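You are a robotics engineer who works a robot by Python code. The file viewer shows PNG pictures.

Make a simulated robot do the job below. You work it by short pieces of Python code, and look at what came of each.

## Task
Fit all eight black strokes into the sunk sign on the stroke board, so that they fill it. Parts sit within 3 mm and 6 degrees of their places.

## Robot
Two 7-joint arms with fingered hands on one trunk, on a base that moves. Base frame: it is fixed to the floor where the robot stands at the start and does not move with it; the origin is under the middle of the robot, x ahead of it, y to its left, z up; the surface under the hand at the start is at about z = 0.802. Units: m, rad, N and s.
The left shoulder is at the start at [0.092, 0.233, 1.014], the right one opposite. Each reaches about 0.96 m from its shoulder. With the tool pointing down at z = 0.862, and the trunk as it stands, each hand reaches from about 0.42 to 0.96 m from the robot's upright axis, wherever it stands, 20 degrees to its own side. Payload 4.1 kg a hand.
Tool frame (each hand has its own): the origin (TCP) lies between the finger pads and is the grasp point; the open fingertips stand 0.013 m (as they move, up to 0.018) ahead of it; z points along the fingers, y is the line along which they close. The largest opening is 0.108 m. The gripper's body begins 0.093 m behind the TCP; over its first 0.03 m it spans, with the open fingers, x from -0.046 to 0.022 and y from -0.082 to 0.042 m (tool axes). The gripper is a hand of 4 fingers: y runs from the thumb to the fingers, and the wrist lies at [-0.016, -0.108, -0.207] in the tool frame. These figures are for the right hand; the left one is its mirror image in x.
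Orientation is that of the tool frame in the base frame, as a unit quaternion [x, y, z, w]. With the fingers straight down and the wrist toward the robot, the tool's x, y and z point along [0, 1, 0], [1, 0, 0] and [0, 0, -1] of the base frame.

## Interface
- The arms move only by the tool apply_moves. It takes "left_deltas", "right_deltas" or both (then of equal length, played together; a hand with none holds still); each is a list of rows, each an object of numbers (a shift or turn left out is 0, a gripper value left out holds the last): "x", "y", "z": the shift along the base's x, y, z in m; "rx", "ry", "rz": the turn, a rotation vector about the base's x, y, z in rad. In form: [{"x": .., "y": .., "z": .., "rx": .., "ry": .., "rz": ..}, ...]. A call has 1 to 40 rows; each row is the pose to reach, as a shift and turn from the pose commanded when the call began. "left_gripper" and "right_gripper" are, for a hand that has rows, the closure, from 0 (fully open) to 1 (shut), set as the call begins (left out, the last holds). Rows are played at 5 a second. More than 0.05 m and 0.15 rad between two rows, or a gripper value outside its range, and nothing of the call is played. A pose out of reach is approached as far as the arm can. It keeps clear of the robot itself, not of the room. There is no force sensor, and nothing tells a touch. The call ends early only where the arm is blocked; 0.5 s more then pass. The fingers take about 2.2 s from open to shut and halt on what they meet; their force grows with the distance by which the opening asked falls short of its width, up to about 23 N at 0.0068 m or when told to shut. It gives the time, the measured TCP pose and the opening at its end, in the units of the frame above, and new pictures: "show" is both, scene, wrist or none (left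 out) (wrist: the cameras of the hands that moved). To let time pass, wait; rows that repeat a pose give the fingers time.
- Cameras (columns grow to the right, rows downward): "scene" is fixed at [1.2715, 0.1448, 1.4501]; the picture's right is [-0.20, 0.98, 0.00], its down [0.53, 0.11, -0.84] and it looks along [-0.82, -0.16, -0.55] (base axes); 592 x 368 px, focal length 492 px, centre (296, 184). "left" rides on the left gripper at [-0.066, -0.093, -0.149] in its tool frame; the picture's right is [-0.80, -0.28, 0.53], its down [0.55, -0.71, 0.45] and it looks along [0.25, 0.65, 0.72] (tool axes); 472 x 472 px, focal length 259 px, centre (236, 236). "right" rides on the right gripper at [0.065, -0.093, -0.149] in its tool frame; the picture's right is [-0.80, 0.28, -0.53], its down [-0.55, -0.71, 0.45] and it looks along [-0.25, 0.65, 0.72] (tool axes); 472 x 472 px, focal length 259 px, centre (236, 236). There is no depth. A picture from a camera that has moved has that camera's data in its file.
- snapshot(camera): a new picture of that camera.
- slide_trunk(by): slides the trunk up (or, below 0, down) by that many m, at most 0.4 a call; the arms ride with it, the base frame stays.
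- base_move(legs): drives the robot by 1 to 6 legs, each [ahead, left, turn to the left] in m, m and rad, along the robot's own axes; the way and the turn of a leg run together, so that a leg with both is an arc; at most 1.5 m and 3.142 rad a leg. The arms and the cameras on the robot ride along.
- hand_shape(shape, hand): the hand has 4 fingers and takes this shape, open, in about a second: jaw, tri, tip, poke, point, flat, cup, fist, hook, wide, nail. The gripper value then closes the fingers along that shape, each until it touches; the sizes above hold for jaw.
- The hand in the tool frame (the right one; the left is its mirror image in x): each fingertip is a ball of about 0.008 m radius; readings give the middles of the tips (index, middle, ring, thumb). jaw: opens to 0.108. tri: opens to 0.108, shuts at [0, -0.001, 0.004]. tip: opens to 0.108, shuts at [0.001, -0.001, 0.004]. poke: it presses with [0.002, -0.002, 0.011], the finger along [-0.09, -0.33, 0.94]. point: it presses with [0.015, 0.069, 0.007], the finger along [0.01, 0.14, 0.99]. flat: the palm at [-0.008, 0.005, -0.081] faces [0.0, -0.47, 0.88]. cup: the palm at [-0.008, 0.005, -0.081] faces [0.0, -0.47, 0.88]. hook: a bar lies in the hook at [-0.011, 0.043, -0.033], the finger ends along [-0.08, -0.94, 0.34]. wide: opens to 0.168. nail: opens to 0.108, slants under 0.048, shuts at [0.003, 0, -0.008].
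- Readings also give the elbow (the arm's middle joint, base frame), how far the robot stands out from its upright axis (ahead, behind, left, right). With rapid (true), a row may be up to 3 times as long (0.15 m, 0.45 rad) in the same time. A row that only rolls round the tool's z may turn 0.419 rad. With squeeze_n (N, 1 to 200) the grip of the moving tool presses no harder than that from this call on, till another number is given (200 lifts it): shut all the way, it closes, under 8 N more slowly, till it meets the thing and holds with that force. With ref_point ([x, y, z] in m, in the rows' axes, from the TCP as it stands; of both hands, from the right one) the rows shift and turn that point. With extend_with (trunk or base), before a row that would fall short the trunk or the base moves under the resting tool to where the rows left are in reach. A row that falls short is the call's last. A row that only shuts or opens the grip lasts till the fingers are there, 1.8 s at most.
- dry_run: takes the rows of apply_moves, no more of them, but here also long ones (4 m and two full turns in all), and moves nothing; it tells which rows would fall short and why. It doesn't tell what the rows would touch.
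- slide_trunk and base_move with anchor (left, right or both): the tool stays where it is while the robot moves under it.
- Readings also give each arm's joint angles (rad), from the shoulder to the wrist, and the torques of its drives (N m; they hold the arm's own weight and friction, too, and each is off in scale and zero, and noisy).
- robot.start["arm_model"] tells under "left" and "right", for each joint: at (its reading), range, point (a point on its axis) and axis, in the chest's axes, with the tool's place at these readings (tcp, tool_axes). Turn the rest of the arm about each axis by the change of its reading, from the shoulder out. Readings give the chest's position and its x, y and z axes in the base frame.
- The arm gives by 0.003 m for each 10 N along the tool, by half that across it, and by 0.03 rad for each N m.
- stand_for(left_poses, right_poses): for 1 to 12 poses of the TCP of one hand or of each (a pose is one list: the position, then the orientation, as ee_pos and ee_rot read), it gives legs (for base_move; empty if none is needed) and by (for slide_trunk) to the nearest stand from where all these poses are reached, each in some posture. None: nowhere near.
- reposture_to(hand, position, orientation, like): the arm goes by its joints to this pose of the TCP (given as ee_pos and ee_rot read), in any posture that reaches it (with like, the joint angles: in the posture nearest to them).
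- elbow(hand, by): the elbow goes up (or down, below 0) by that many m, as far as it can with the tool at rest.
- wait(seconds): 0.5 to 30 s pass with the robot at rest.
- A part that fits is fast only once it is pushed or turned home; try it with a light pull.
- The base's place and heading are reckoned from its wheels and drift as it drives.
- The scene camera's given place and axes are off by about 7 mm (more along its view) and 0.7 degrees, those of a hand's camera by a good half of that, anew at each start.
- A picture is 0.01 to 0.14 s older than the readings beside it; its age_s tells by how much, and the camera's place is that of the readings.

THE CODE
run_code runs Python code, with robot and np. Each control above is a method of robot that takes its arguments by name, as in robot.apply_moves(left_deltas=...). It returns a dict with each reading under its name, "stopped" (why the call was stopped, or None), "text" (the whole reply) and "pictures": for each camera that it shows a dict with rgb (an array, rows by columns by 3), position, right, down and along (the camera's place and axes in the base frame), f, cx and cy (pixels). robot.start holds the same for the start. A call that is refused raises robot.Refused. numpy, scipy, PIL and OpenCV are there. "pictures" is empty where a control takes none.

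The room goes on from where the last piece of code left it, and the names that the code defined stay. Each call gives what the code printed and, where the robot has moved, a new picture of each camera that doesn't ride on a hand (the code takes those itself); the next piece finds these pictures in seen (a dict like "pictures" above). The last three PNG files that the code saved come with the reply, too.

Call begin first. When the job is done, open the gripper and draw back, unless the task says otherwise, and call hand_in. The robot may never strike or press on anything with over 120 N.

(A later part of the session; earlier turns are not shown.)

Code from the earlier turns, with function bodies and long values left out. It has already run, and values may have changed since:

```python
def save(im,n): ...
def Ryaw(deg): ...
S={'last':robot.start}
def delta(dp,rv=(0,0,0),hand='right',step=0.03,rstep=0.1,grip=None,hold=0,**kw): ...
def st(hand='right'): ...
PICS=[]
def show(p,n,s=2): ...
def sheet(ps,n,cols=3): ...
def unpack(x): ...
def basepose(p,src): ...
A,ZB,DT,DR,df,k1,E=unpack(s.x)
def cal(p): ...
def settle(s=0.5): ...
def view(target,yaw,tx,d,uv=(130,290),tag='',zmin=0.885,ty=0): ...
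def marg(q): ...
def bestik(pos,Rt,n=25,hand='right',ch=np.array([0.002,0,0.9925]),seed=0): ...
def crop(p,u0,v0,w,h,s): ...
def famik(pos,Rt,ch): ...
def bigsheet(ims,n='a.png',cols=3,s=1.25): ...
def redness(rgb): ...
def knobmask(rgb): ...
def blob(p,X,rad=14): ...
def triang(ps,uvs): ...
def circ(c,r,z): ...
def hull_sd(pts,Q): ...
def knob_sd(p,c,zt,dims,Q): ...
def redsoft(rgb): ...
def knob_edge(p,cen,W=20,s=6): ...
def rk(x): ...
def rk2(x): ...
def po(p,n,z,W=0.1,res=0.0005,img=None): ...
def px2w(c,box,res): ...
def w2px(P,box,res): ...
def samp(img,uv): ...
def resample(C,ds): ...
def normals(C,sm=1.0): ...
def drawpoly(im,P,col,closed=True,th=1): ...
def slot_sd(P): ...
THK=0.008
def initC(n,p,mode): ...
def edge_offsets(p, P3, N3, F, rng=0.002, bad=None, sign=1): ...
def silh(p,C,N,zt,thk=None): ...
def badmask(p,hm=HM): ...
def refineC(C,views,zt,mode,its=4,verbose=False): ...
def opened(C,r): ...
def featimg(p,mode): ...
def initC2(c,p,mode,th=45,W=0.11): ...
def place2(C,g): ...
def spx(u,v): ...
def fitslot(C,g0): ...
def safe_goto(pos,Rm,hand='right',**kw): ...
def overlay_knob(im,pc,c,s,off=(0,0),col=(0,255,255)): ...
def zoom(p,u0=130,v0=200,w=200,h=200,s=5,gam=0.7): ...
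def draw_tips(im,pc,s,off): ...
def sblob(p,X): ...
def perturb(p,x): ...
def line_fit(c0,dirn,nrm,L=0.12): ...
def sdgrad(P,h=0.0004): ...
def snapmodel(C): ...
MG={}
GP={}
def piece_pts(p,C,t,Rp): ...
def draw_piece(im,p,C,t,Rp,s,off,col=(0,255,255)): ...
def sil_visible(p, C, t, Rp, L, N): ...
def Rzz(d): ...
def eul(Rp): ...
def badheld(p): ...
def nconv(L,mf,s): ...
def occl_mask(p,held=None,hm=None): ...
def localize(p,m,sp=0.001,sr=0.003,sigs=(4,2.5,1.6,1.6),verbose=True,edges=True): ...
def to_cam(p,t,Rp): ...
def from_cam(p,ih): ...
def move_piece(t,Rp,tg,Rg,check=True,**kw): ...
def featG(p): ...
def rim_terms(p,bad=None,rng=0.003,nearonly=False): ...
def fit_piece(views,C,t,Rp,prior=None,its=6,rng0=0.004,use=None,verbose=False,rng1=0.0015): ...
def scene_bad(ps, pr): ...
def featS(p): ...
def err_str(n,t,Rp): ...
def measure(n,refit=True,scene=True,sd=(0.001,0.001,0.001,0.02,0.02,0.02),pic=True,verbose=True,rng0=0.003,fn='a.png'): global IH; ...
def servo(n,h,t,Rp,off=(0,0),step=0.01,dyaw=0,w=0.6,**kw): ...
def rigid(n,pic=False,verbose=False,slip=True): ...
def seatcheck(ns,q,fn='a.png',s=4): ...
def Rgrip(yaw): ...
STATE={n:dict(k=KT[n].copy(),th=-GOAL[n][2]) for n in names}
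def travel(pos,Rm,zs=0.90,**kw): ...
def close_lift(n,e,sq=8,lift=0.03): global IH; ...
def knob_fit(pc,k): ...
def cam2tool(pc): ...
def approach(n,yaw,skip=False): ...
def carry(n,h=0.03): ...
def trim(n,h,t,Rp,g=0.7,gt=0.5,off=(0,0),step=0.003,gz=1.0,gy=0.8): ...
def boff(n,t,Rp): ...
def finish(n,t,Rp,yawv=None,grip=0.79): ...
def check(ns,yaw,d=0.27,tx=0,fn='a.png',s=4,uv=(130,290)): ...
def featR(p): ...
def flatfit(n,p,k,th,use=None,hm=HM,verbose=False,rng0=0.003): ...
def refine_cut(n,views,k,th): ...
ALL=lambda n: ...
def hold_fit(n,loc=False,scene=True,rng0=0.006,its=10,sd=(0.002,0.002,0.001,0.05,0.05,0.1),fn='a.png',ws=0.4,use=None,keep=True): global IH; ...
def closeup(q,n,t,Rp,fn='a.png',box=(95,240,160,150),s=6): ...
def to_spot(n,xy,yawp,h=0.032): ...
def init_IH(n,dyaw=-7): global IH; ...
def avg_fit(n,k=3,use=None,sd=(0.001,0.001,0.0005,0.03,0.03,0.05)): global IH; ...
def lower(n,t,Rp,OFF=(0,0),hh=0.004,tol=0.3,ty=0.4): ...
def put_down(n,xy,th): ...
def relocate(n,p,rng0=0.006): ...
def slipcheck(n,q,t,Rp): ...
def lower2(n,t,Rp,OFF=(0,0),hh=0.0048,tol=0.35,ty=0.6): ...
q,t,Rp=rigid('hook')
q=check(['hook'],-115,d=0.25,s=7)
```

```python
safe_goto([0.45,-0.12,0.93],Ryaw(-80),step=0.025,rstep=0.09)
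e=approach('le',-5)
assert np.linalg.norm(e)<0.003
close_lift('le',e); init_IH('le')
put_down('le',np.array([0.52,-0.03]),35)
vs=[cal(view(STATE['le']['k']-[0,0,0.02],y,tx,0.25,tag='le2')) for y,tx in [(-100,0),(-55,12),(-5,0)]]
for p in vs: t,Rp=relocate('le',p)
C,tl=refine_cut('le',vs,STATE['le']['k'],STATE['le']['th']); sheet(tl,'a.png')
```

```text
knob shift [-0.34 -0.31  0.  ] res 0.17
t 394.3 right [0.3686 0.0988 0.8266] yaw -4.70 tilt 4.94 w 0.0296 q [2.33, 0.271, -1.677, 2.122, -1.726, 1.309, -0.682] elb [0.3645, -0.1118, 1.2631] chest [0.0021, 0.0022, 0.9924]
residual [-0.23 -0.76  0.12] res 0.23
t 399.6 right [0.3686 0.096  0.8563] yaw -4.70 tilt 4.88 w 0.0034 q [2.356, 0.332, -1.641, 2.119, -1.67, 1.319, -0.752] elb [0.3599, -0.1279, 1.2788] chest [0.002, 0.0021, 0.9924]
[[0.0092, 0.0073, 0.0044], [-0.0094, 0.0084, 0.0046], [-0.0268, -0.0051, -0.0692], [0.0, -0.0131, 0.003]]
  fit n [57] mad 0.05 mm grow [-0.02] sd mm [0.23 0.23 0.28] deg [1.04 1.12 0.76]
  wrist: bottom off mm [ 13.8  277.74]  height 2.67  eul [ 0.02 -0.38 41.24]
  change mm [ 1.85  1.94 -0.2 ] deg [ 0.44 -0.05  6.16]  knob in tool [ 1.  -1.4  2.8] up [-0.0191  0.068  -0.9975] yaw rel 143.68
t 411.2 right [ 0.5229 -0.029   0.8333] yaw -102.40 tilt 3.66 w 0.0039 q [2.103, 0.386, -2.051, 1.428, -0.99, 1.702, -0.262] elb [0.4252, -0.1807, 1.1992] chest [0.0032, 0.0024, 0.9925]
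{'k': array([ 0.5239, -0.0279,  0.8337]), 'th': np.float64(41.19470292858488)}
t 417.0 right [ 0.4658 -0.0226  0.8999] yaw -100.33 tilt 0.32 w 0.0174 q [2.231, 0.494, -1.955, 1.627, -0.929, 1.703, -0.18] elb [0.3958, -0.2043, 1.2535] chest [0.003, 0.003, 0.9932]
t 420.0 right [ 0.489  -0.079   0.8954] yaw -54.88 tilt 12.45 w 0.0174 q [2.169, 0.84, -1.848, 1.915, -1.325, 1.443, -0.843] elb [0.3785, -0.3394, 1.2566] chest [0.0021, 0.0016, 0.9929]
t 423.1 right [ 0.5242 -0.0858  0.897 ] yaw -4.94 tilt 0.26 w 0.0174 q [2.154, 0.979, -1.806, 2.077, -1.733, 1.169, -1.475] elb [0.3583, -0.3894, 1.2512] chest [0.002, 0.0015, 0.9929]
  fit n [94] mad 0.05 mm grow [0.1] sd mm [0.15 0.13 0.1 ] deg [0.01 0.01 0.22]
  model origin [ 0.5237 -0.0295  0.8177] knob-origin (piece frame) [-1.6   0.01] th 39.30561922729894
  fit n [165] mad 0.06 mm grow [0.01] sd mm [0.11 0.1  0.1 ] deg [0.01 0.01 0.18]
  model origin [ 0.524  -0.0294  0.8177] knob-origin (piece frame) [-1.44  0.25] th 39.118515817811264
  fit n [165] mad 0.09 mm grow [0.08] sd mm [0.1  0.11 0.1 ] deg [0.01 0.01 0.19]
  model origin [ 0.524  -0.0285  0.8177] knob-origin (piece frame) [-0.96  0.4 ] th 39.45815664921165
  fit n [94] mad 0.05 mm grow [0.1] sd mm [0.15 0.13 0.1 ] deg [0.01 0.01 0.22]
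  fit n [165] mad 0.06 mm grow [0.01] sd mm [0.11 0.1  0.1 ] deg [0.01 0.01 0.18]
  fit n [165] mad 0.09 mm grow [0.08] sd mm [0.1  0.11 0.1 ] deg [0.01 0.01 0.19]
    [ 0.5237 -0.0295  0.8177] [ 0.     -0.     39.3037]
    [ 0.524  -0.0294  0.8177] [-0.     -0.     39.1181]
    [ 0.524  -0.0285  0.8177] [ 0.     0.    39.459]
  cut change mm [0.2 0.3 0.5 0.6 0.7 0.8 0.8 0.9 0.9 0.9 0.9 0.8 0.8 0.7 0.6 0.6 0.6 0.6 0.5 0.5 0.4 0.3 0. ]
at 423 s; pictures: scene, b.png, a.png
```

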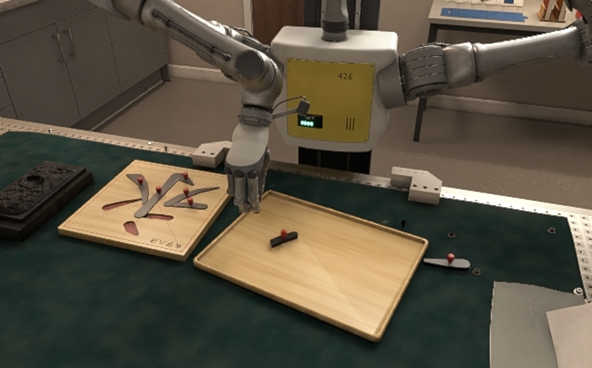

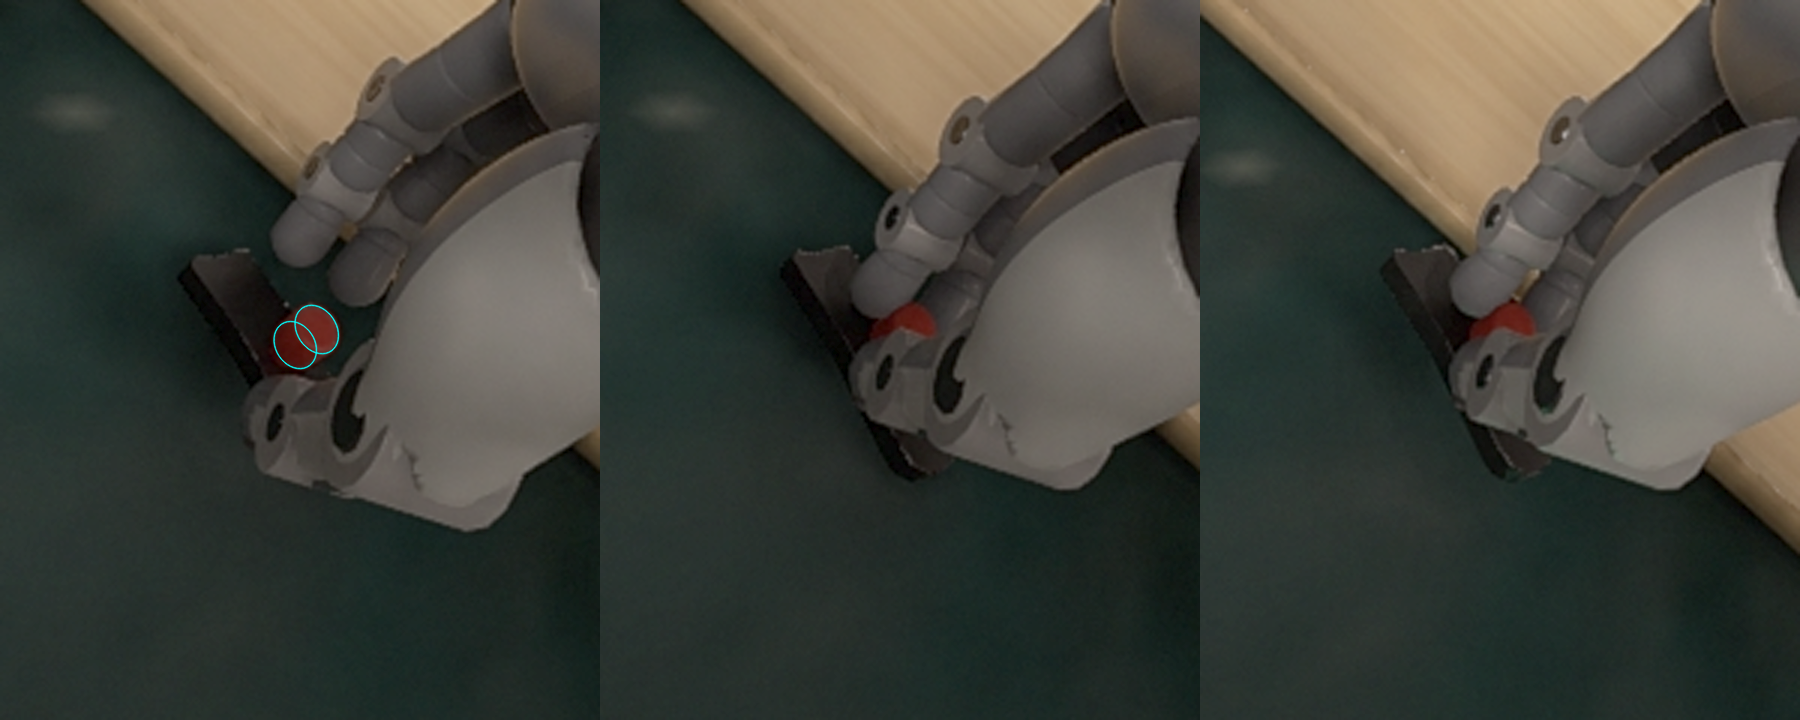

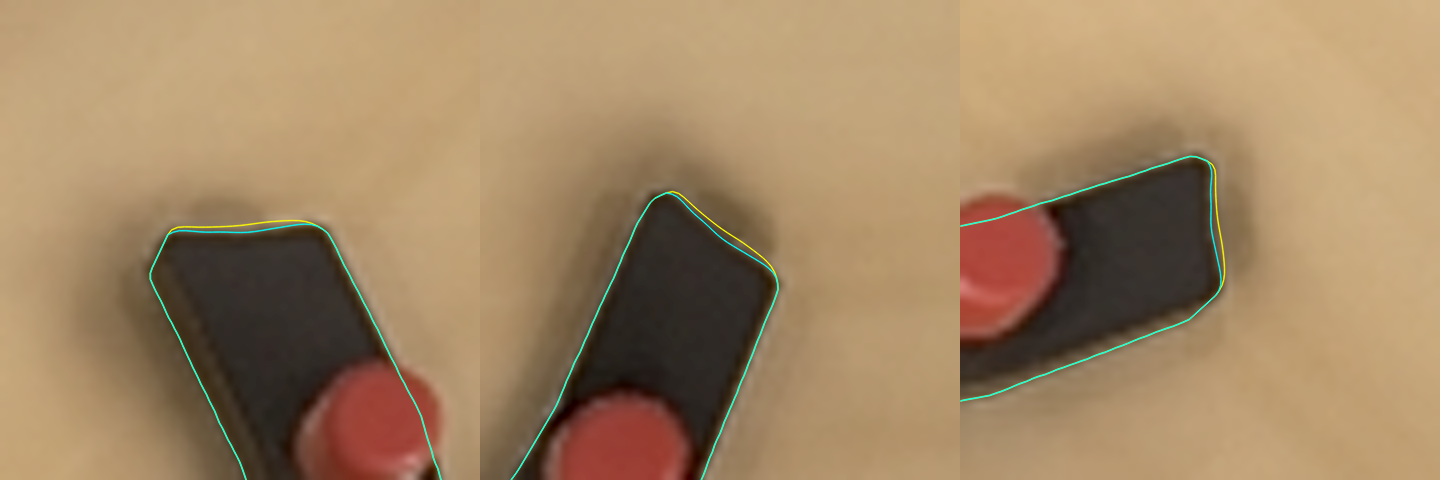

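```python
def reorigin(n,off): off=np.array(off)/1000; MG[n]=MG[n]-off; GP[n]=GP[n]+off
MG['le']=C; reorigin('le',(-1.33,0.22))
e=approach('le',-16)
assert np.linalg.norm(e)<0.003
close_lift('le',e); init_IH('le',-5)
to_spot('le',(0.555,-0.275),0)
q,t,Rp=hold_fit('le',loc=True,rng0=0.008,its=12,sd=(0.001,0.001,0.0005,0.04,0.04,0.2))
q,t,Rp=avg_fit('le')
```

```text
knob shift [0.14 0.28 0.  ] res 0.32
t 428.5 right [ 0.5236 -0.0295  0.834 ] yaw -15.94 tilt 4.81 w 0.0291 q [2.112, 0.674, -1.829, 2.046, -1.866, 1.3, -0.997] elb [0.4081, -0.2817, 1.2335] chest [0.0036, 0.0009, 0.9921]
residual [ 0.31  0.31 -0.61] res 0.42
t 433.9 right [ 0.5241 -0.029   0.8625] yaw -15.94 tilt 4.81 w 0.0019 q [2.157, 0.709, -1.813, 2.037, -1.806, 1.3, -1.056] elb [0.3941, -0.2897, 1.2485] chest [0.0028, 0.0027, 0.9937]
[[0.0081, 0.007, 0.005], [-0.009, 0.0071, 0.0044], [-0.0272, -0.006, -0.0697], [0.0, -0.0121, 0.0037]]
t 440.6 right [ 0.5547 -0.2751  0.8732] yaw -50.23 tilt 3.67 w 0.0011 q [2.136, 1.152, -2.03, 2.005, -1.751, 1.452, -1.093] elb [0.3269, -0.4463, 1.2329] chest [0.0033, 0.0005, 0.9923]
  fit n [80] mad 0.08 mm grow [-0.01] sd mm [0.24 0.42 0.48] deg [2.06 1.58 0.75]
  wrist: bottom off mm [47.5  31.44]  height 32.47  eul [-0.79 -0.82 -0.71]
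  fit n [80, 80] mad 0.11 mm grow [-0.01 -0.16] sd mm [0.23 0.24 0.36] deg [1.12 1.54 0.65]
  both:  bottom off mm [47.54 31.52]  height 32.40  eul [-0.34 -0.84 -0.58]
  change mm [ 0.42  1.3  -0.27] deg [-0.32 -0.97 -0.63]  knob in tool [ 0.7 -0.1  3. ] up [-0.0293  0.0448 -0.9986] yaw rel 49.64
  change mm [-0.09  0.14  0.02] deg [ 1.02 -0.36  0.05]  knob in tool [ 0.5 -0.2  3. ] up [-0.0456  0.0544 -0.9975] yaw rel 49.67
  change mm [-0.12  0.22  0.06] deg [ 1.13 -0.39  0.15]  knob in tool [ 0.5 -0.2  2.9] up [-0.0472  0.0556 -0.9973] yaw rel 49.78
  change mm [-0.02  0.1  -0.06] deg [ 0.63 -0.34  0.13]  knob in tool [ 0.6 -0.1  3.1] up [-0.041   0.0495 -0.9979] yaw rel 49.76
at 443 s; pictures: scene, b.png, a.png
```

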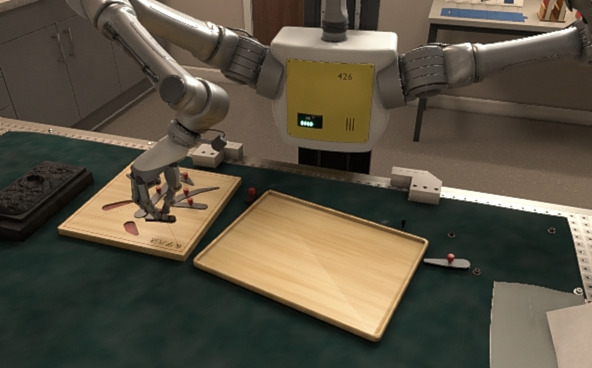

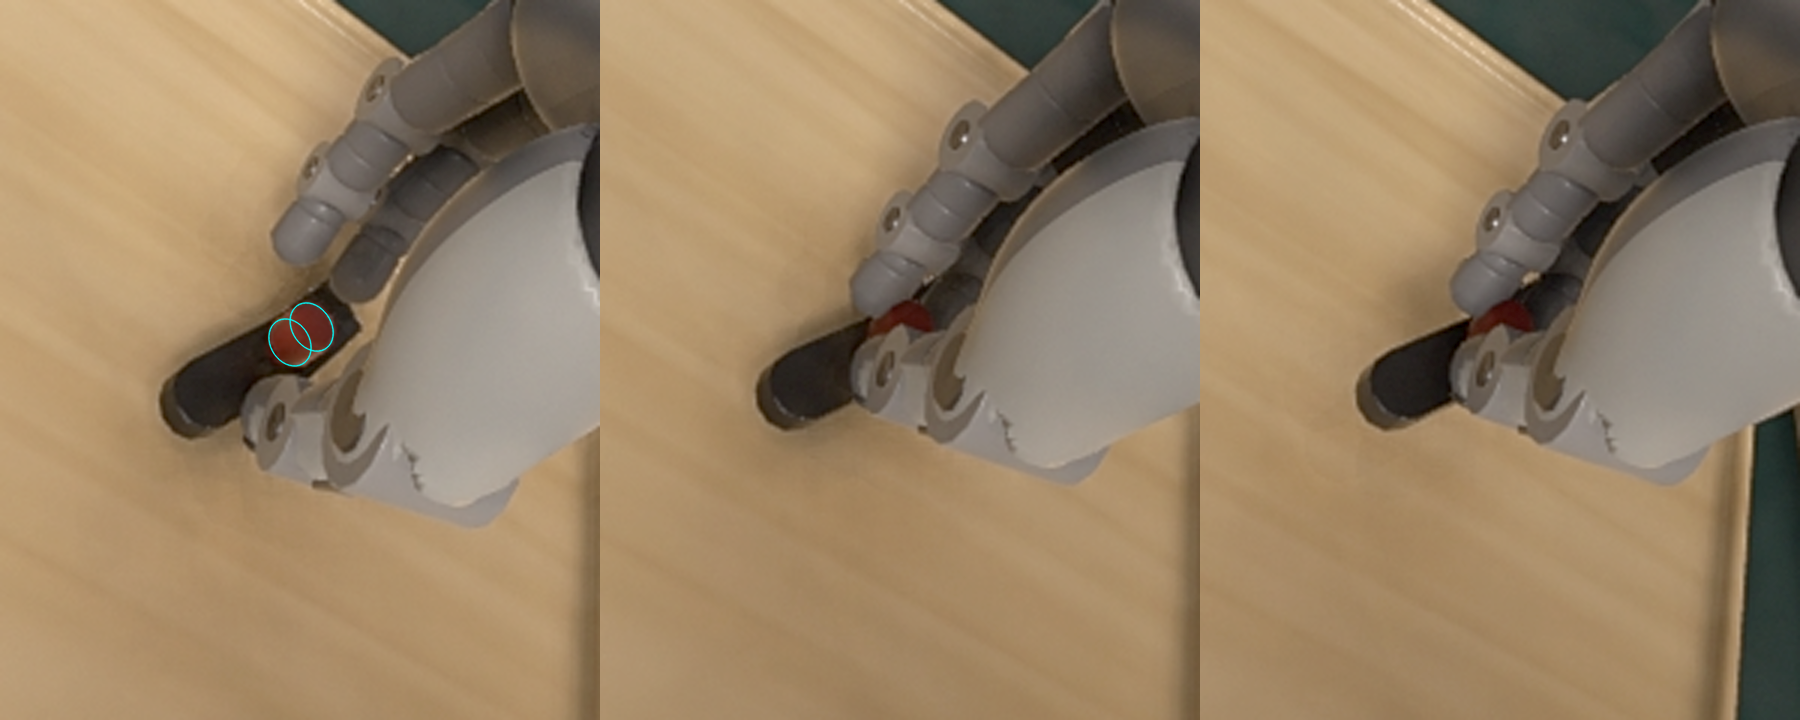

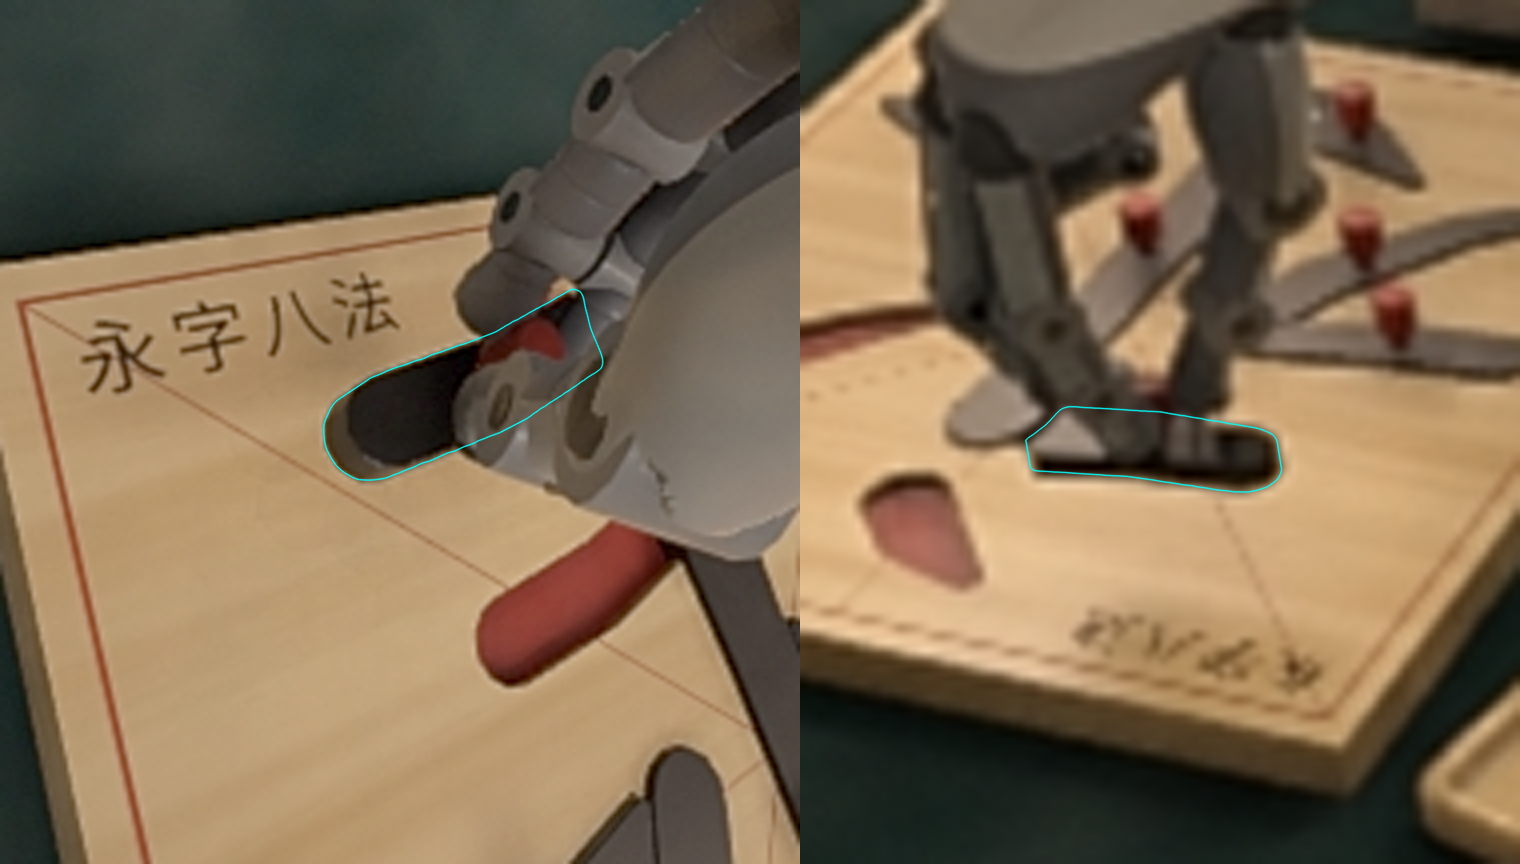

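```python
move_piece(t,Rp,np.r_[GP['le'],ZB+0.025+THK],np.eye(3),step=0.015,rstep=0.06); settle(); q,t,Rp=rigid('le')
q,t,Rp=lower2('le',t,Rp,OFF=(0,0.0001)); closeup(q,'le',t,Rp,box=(150,240,130,120),s=7)
```

```text
rigid: bottom off mm [ 0.32 -0.42]  height 25.23  eul [-0.19 -0.14 -0.12]
  far-edge offsets ['-', '-', '-0.14(24)', '-']
  rigid: bottom off mm [-0.24 -0.52]  height 9.67  eul [0.22 0.06 0.32]
  far-edge offsets ['-', '-', '-0.01(24)', '-']
  rigid: bottom off mm [-0.3   0.81]  height 4.75  eul [0.24 0.05 0.32]
  far-edge offsets ['-', '-', '-0.15(24)', '-']
  rigid: bottom off mm [-0.01 -0.01]  height 4.67  eul [0.24 0.05 0.32]
  far-edge offsets ['-', '-', '-0.03(24)', '-']
t 449.2 right [ 0.5079 -0.3056  0.8466] yaw -49.50 tilt 3.81 w 0.0029 q [2.126, 1.253, -2.082, 2.168, -1.826, 1.443, -1.037] elb [0.3, -0.4768, 1.224] chest [0.0018, 0.0006, 0.9938]
at 449 s; pictures: scene, a.png
```

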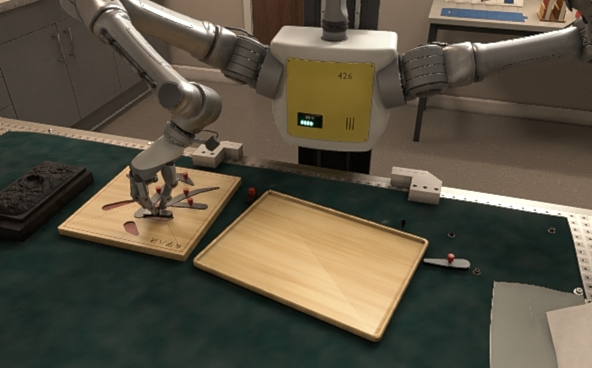

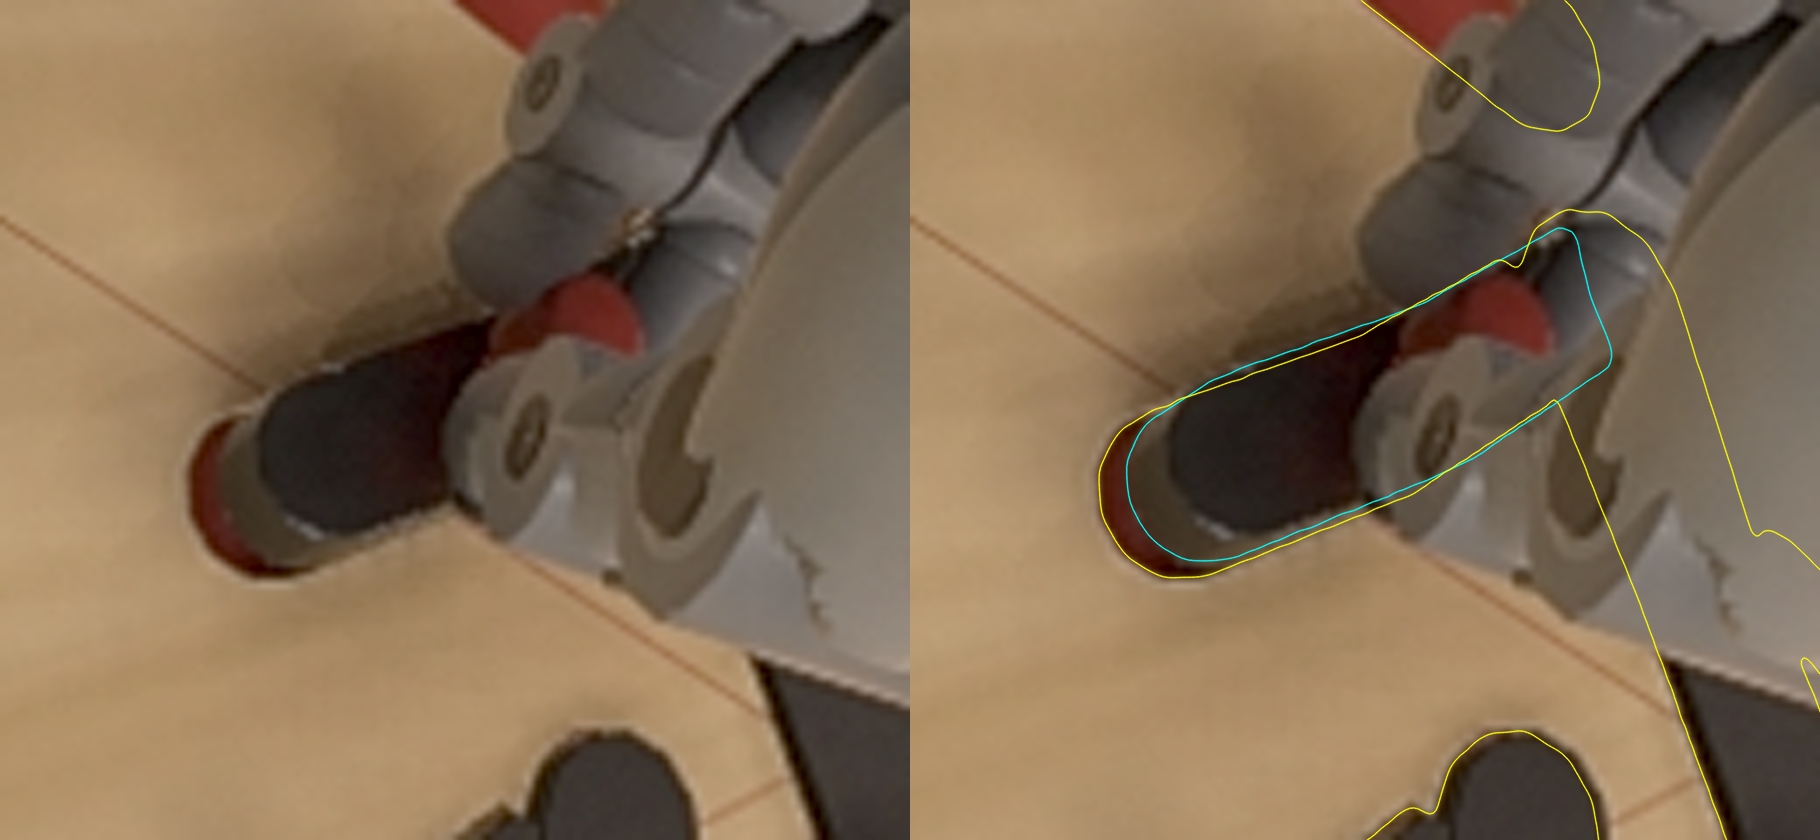

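```python
delta([0,0,-0.0075],step=0.0012); settle(); q,t,Rp=rigid('le'); closeup(q,'le',t,Rp,'b.png',box=(150,240,130,120),s=7)
```

```text
rigid: bottom off mm [0.36 0.29]  height -1.72  eul [0.23 0.06 0.31]
  far-edge offsets ['-', '-', '0.27(24)', '-']
at 452 s; pictures: scene, b.png
```

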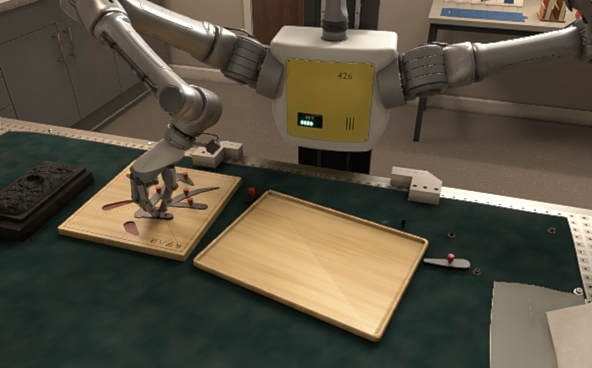

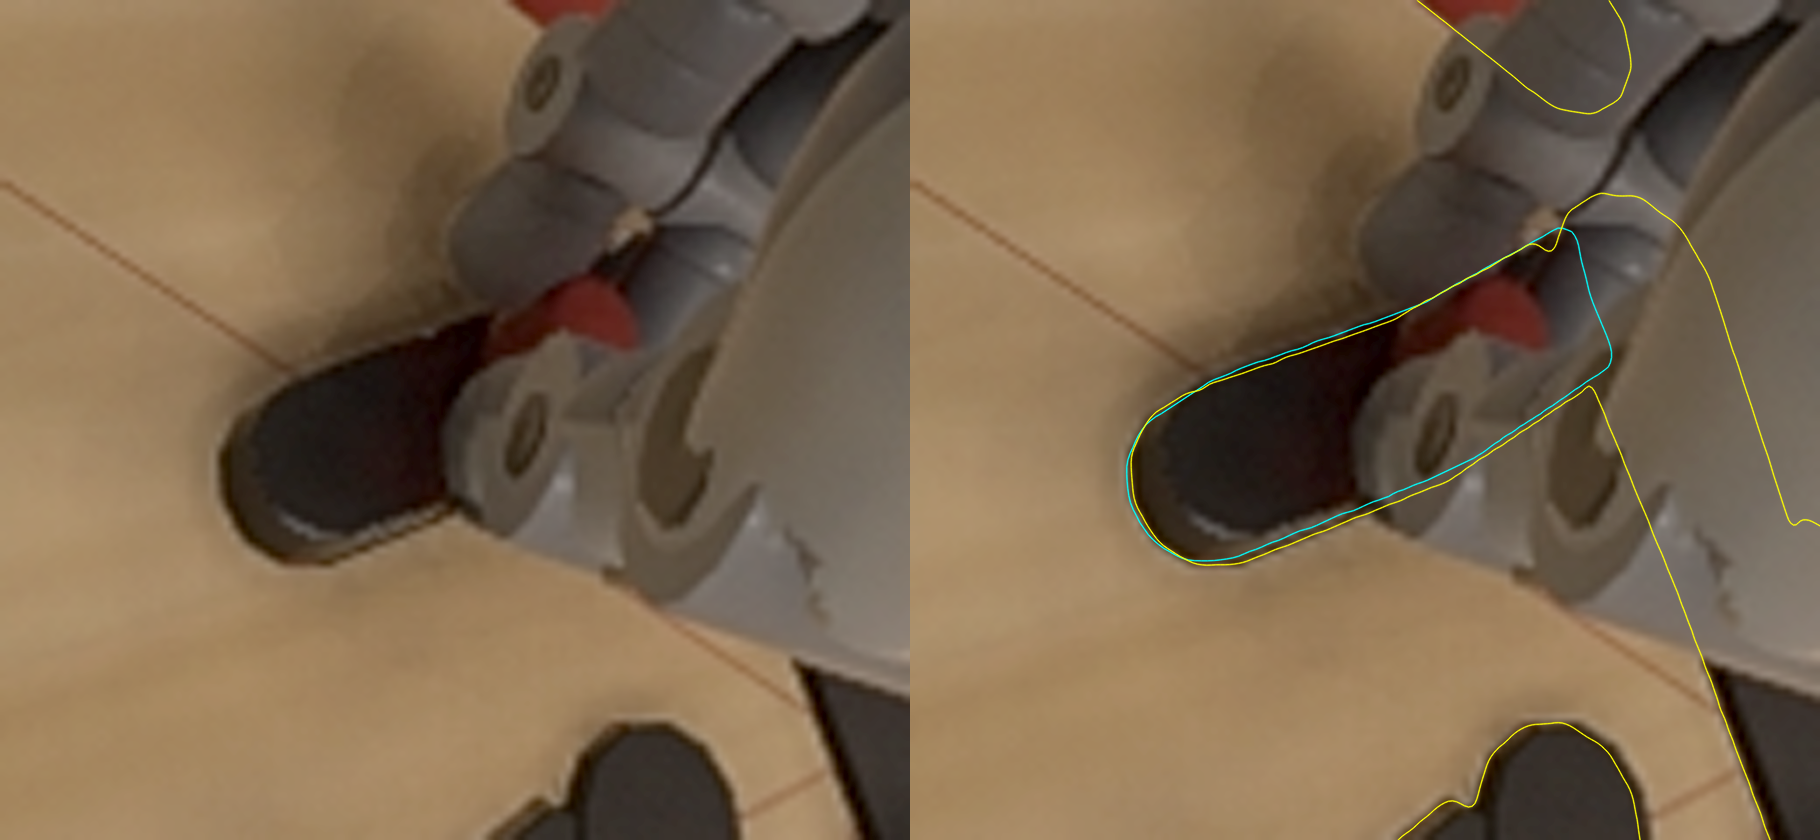

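```python
delta([-0.0004,-0.0001,-0.0012],step=0.0006); settle(); q,t,Rp=rigid('le',pic=True); closeup(q,'le',t,Rp,'b.png',box=(150,240,130,120),s=7)
```

```text
rigid: bottom off mm [-0.44  0.65]  height -3.19  eul [0.23 0.06 0.32]
  far-edge offsets ['-', '-', '0.23(24)', '-']
at 454 s; pictures: scene, a.png, b.png
```

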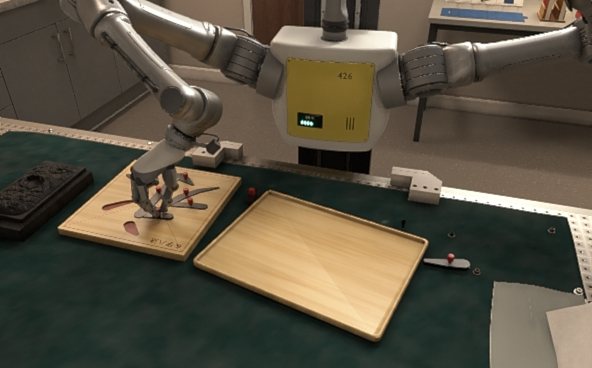

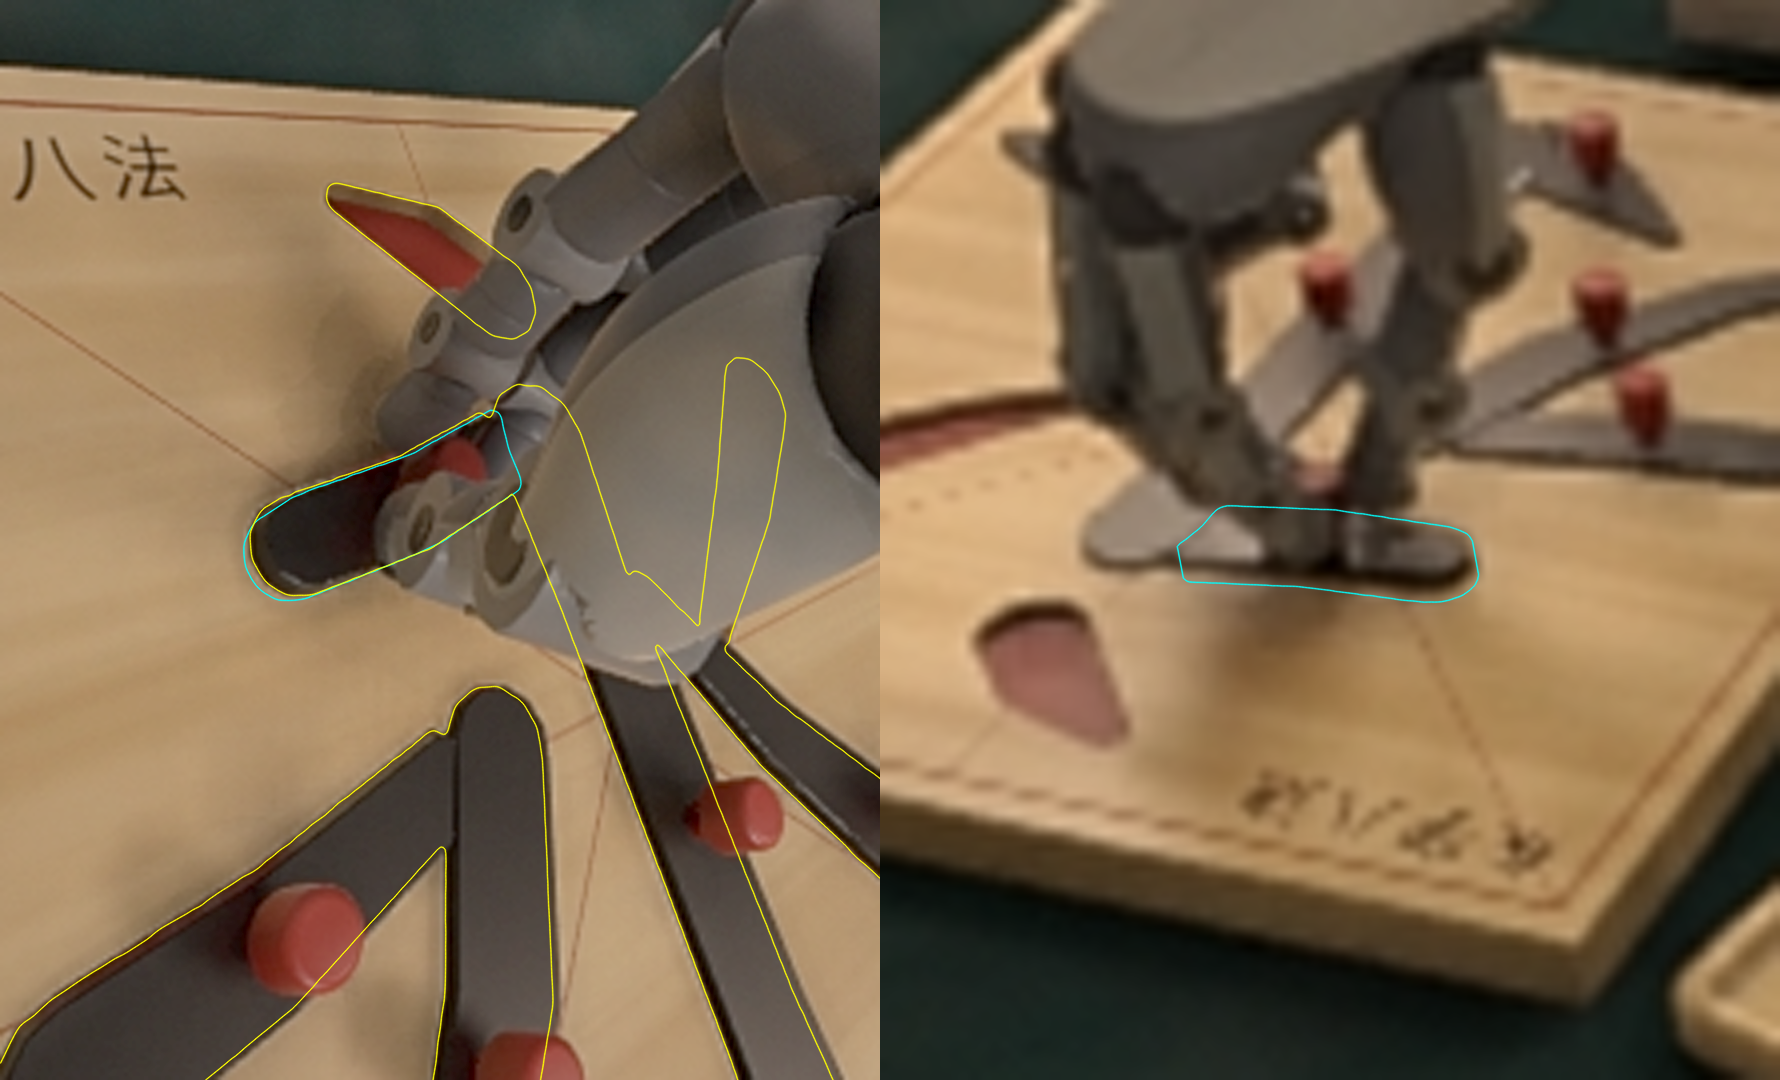

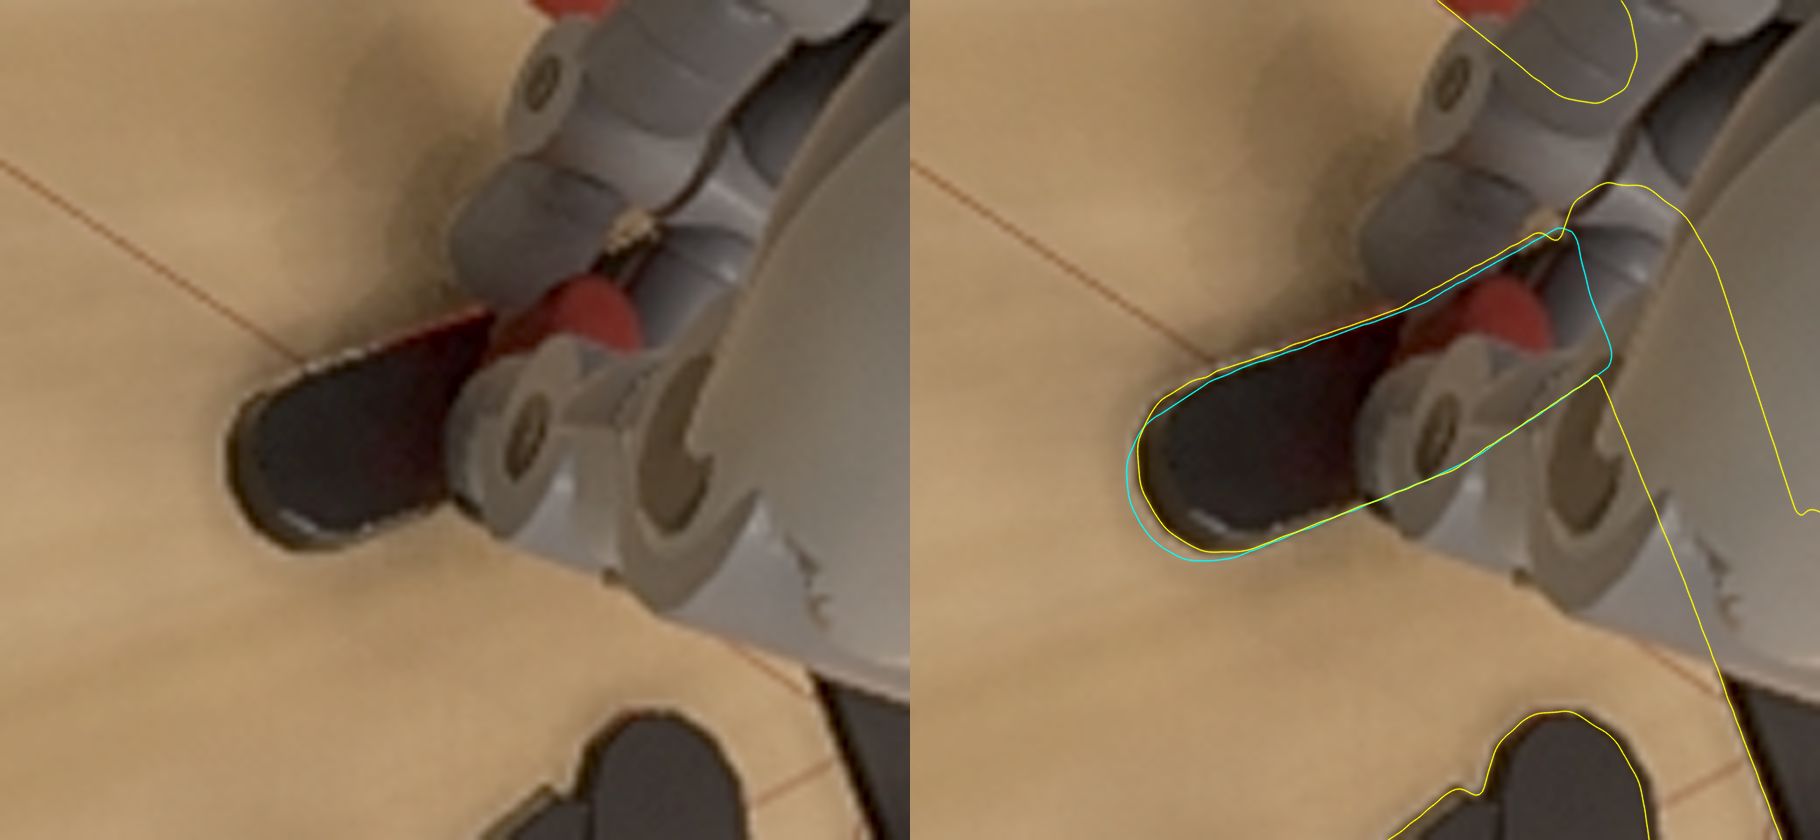

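```python
finish('le',t,Rp)
q=check(['le'],-70,d=0.25,s=7)
```

```text
rigid: bottom off mm [-0.05  0.05]  height -4.98  eul [0.23 0.04 0.32]
  far-edge offsets ['-', '-', '0.43(24)', '-']
t 461.8 right [ 0.4566 -0.3318  0.9058] yaw -70.08 tilt 0.23 w 0.0147 q [2.257, 1.389, -2.072, 2.187, -1.602, 1.653, -0.878] elb [0.2535, -0.5065, 1.2312] chest [0.0033, 0.0009, 0.9933]
  loc [-1.    0.67  0.01] mm [ 1.4 -1.1 -0.5] mrad n 25555 rms 0.0118 corr 0.99 sd [0.09 0.09 0.07 0.33 0.31 0.18]
at 462 s; pictures: scene, a.png
```

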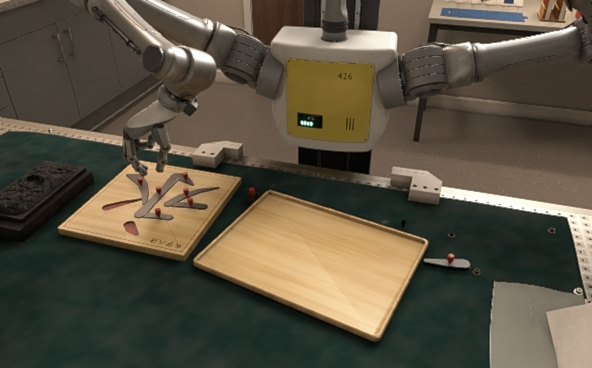

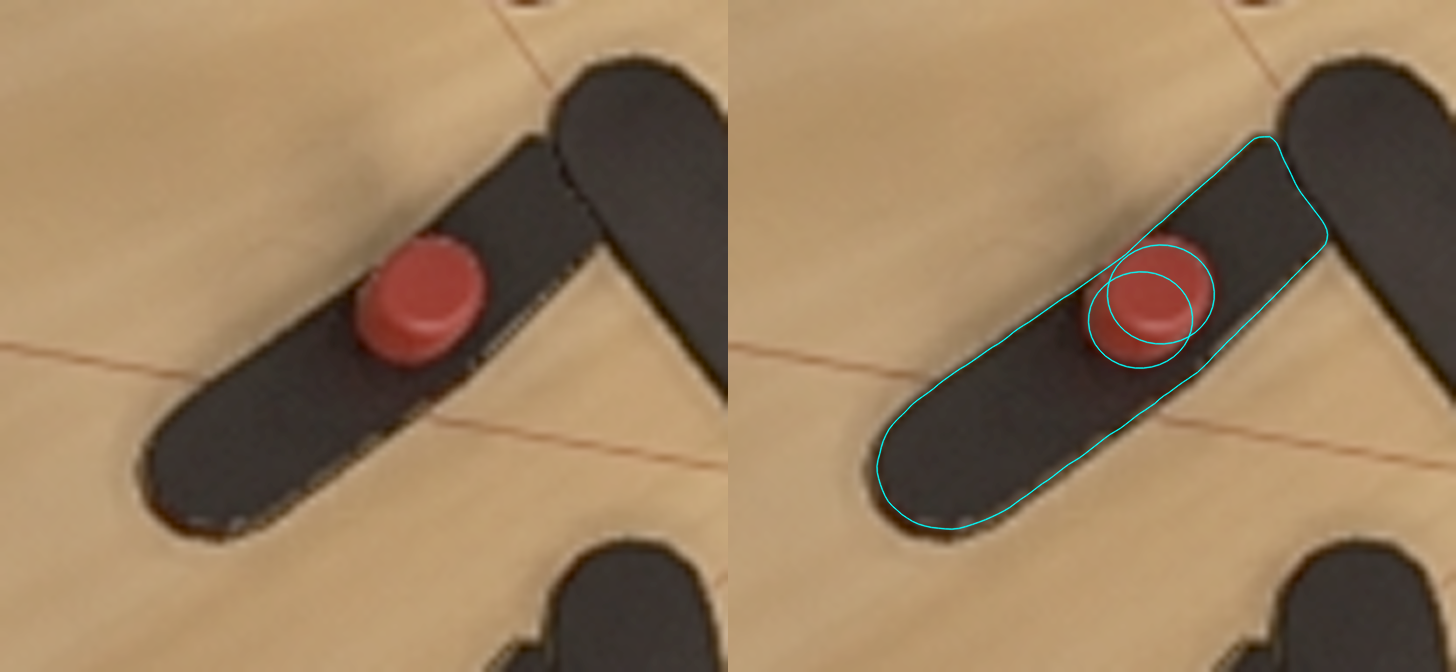

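```python
safe_goto([0.52,0.05,0.93],Ryaw(-20),step=0.025,rstep=0.09)
e=approach('zhuo',18); save(S['im0'],'a.png'); show(PICS[-1],'b.png')
```

```text
knob shift [-0.22  0.49  0.  ] res 0.21
t 472.8 right [0.5283 0.2954 0.8259] yaw 17.75 tilt 4.92 w 0.027 q [2.098, 0.084, -1.658, 1.311, -1.78, 1.025, -1.595] elb [0.4073, -0.0696, 1.166] chest [0.0034, 0.0031, 0.993]
residual [-0.49  1.4   0.82] res 0.19
at 473 s; pictures: scene, a.png, b.png
```

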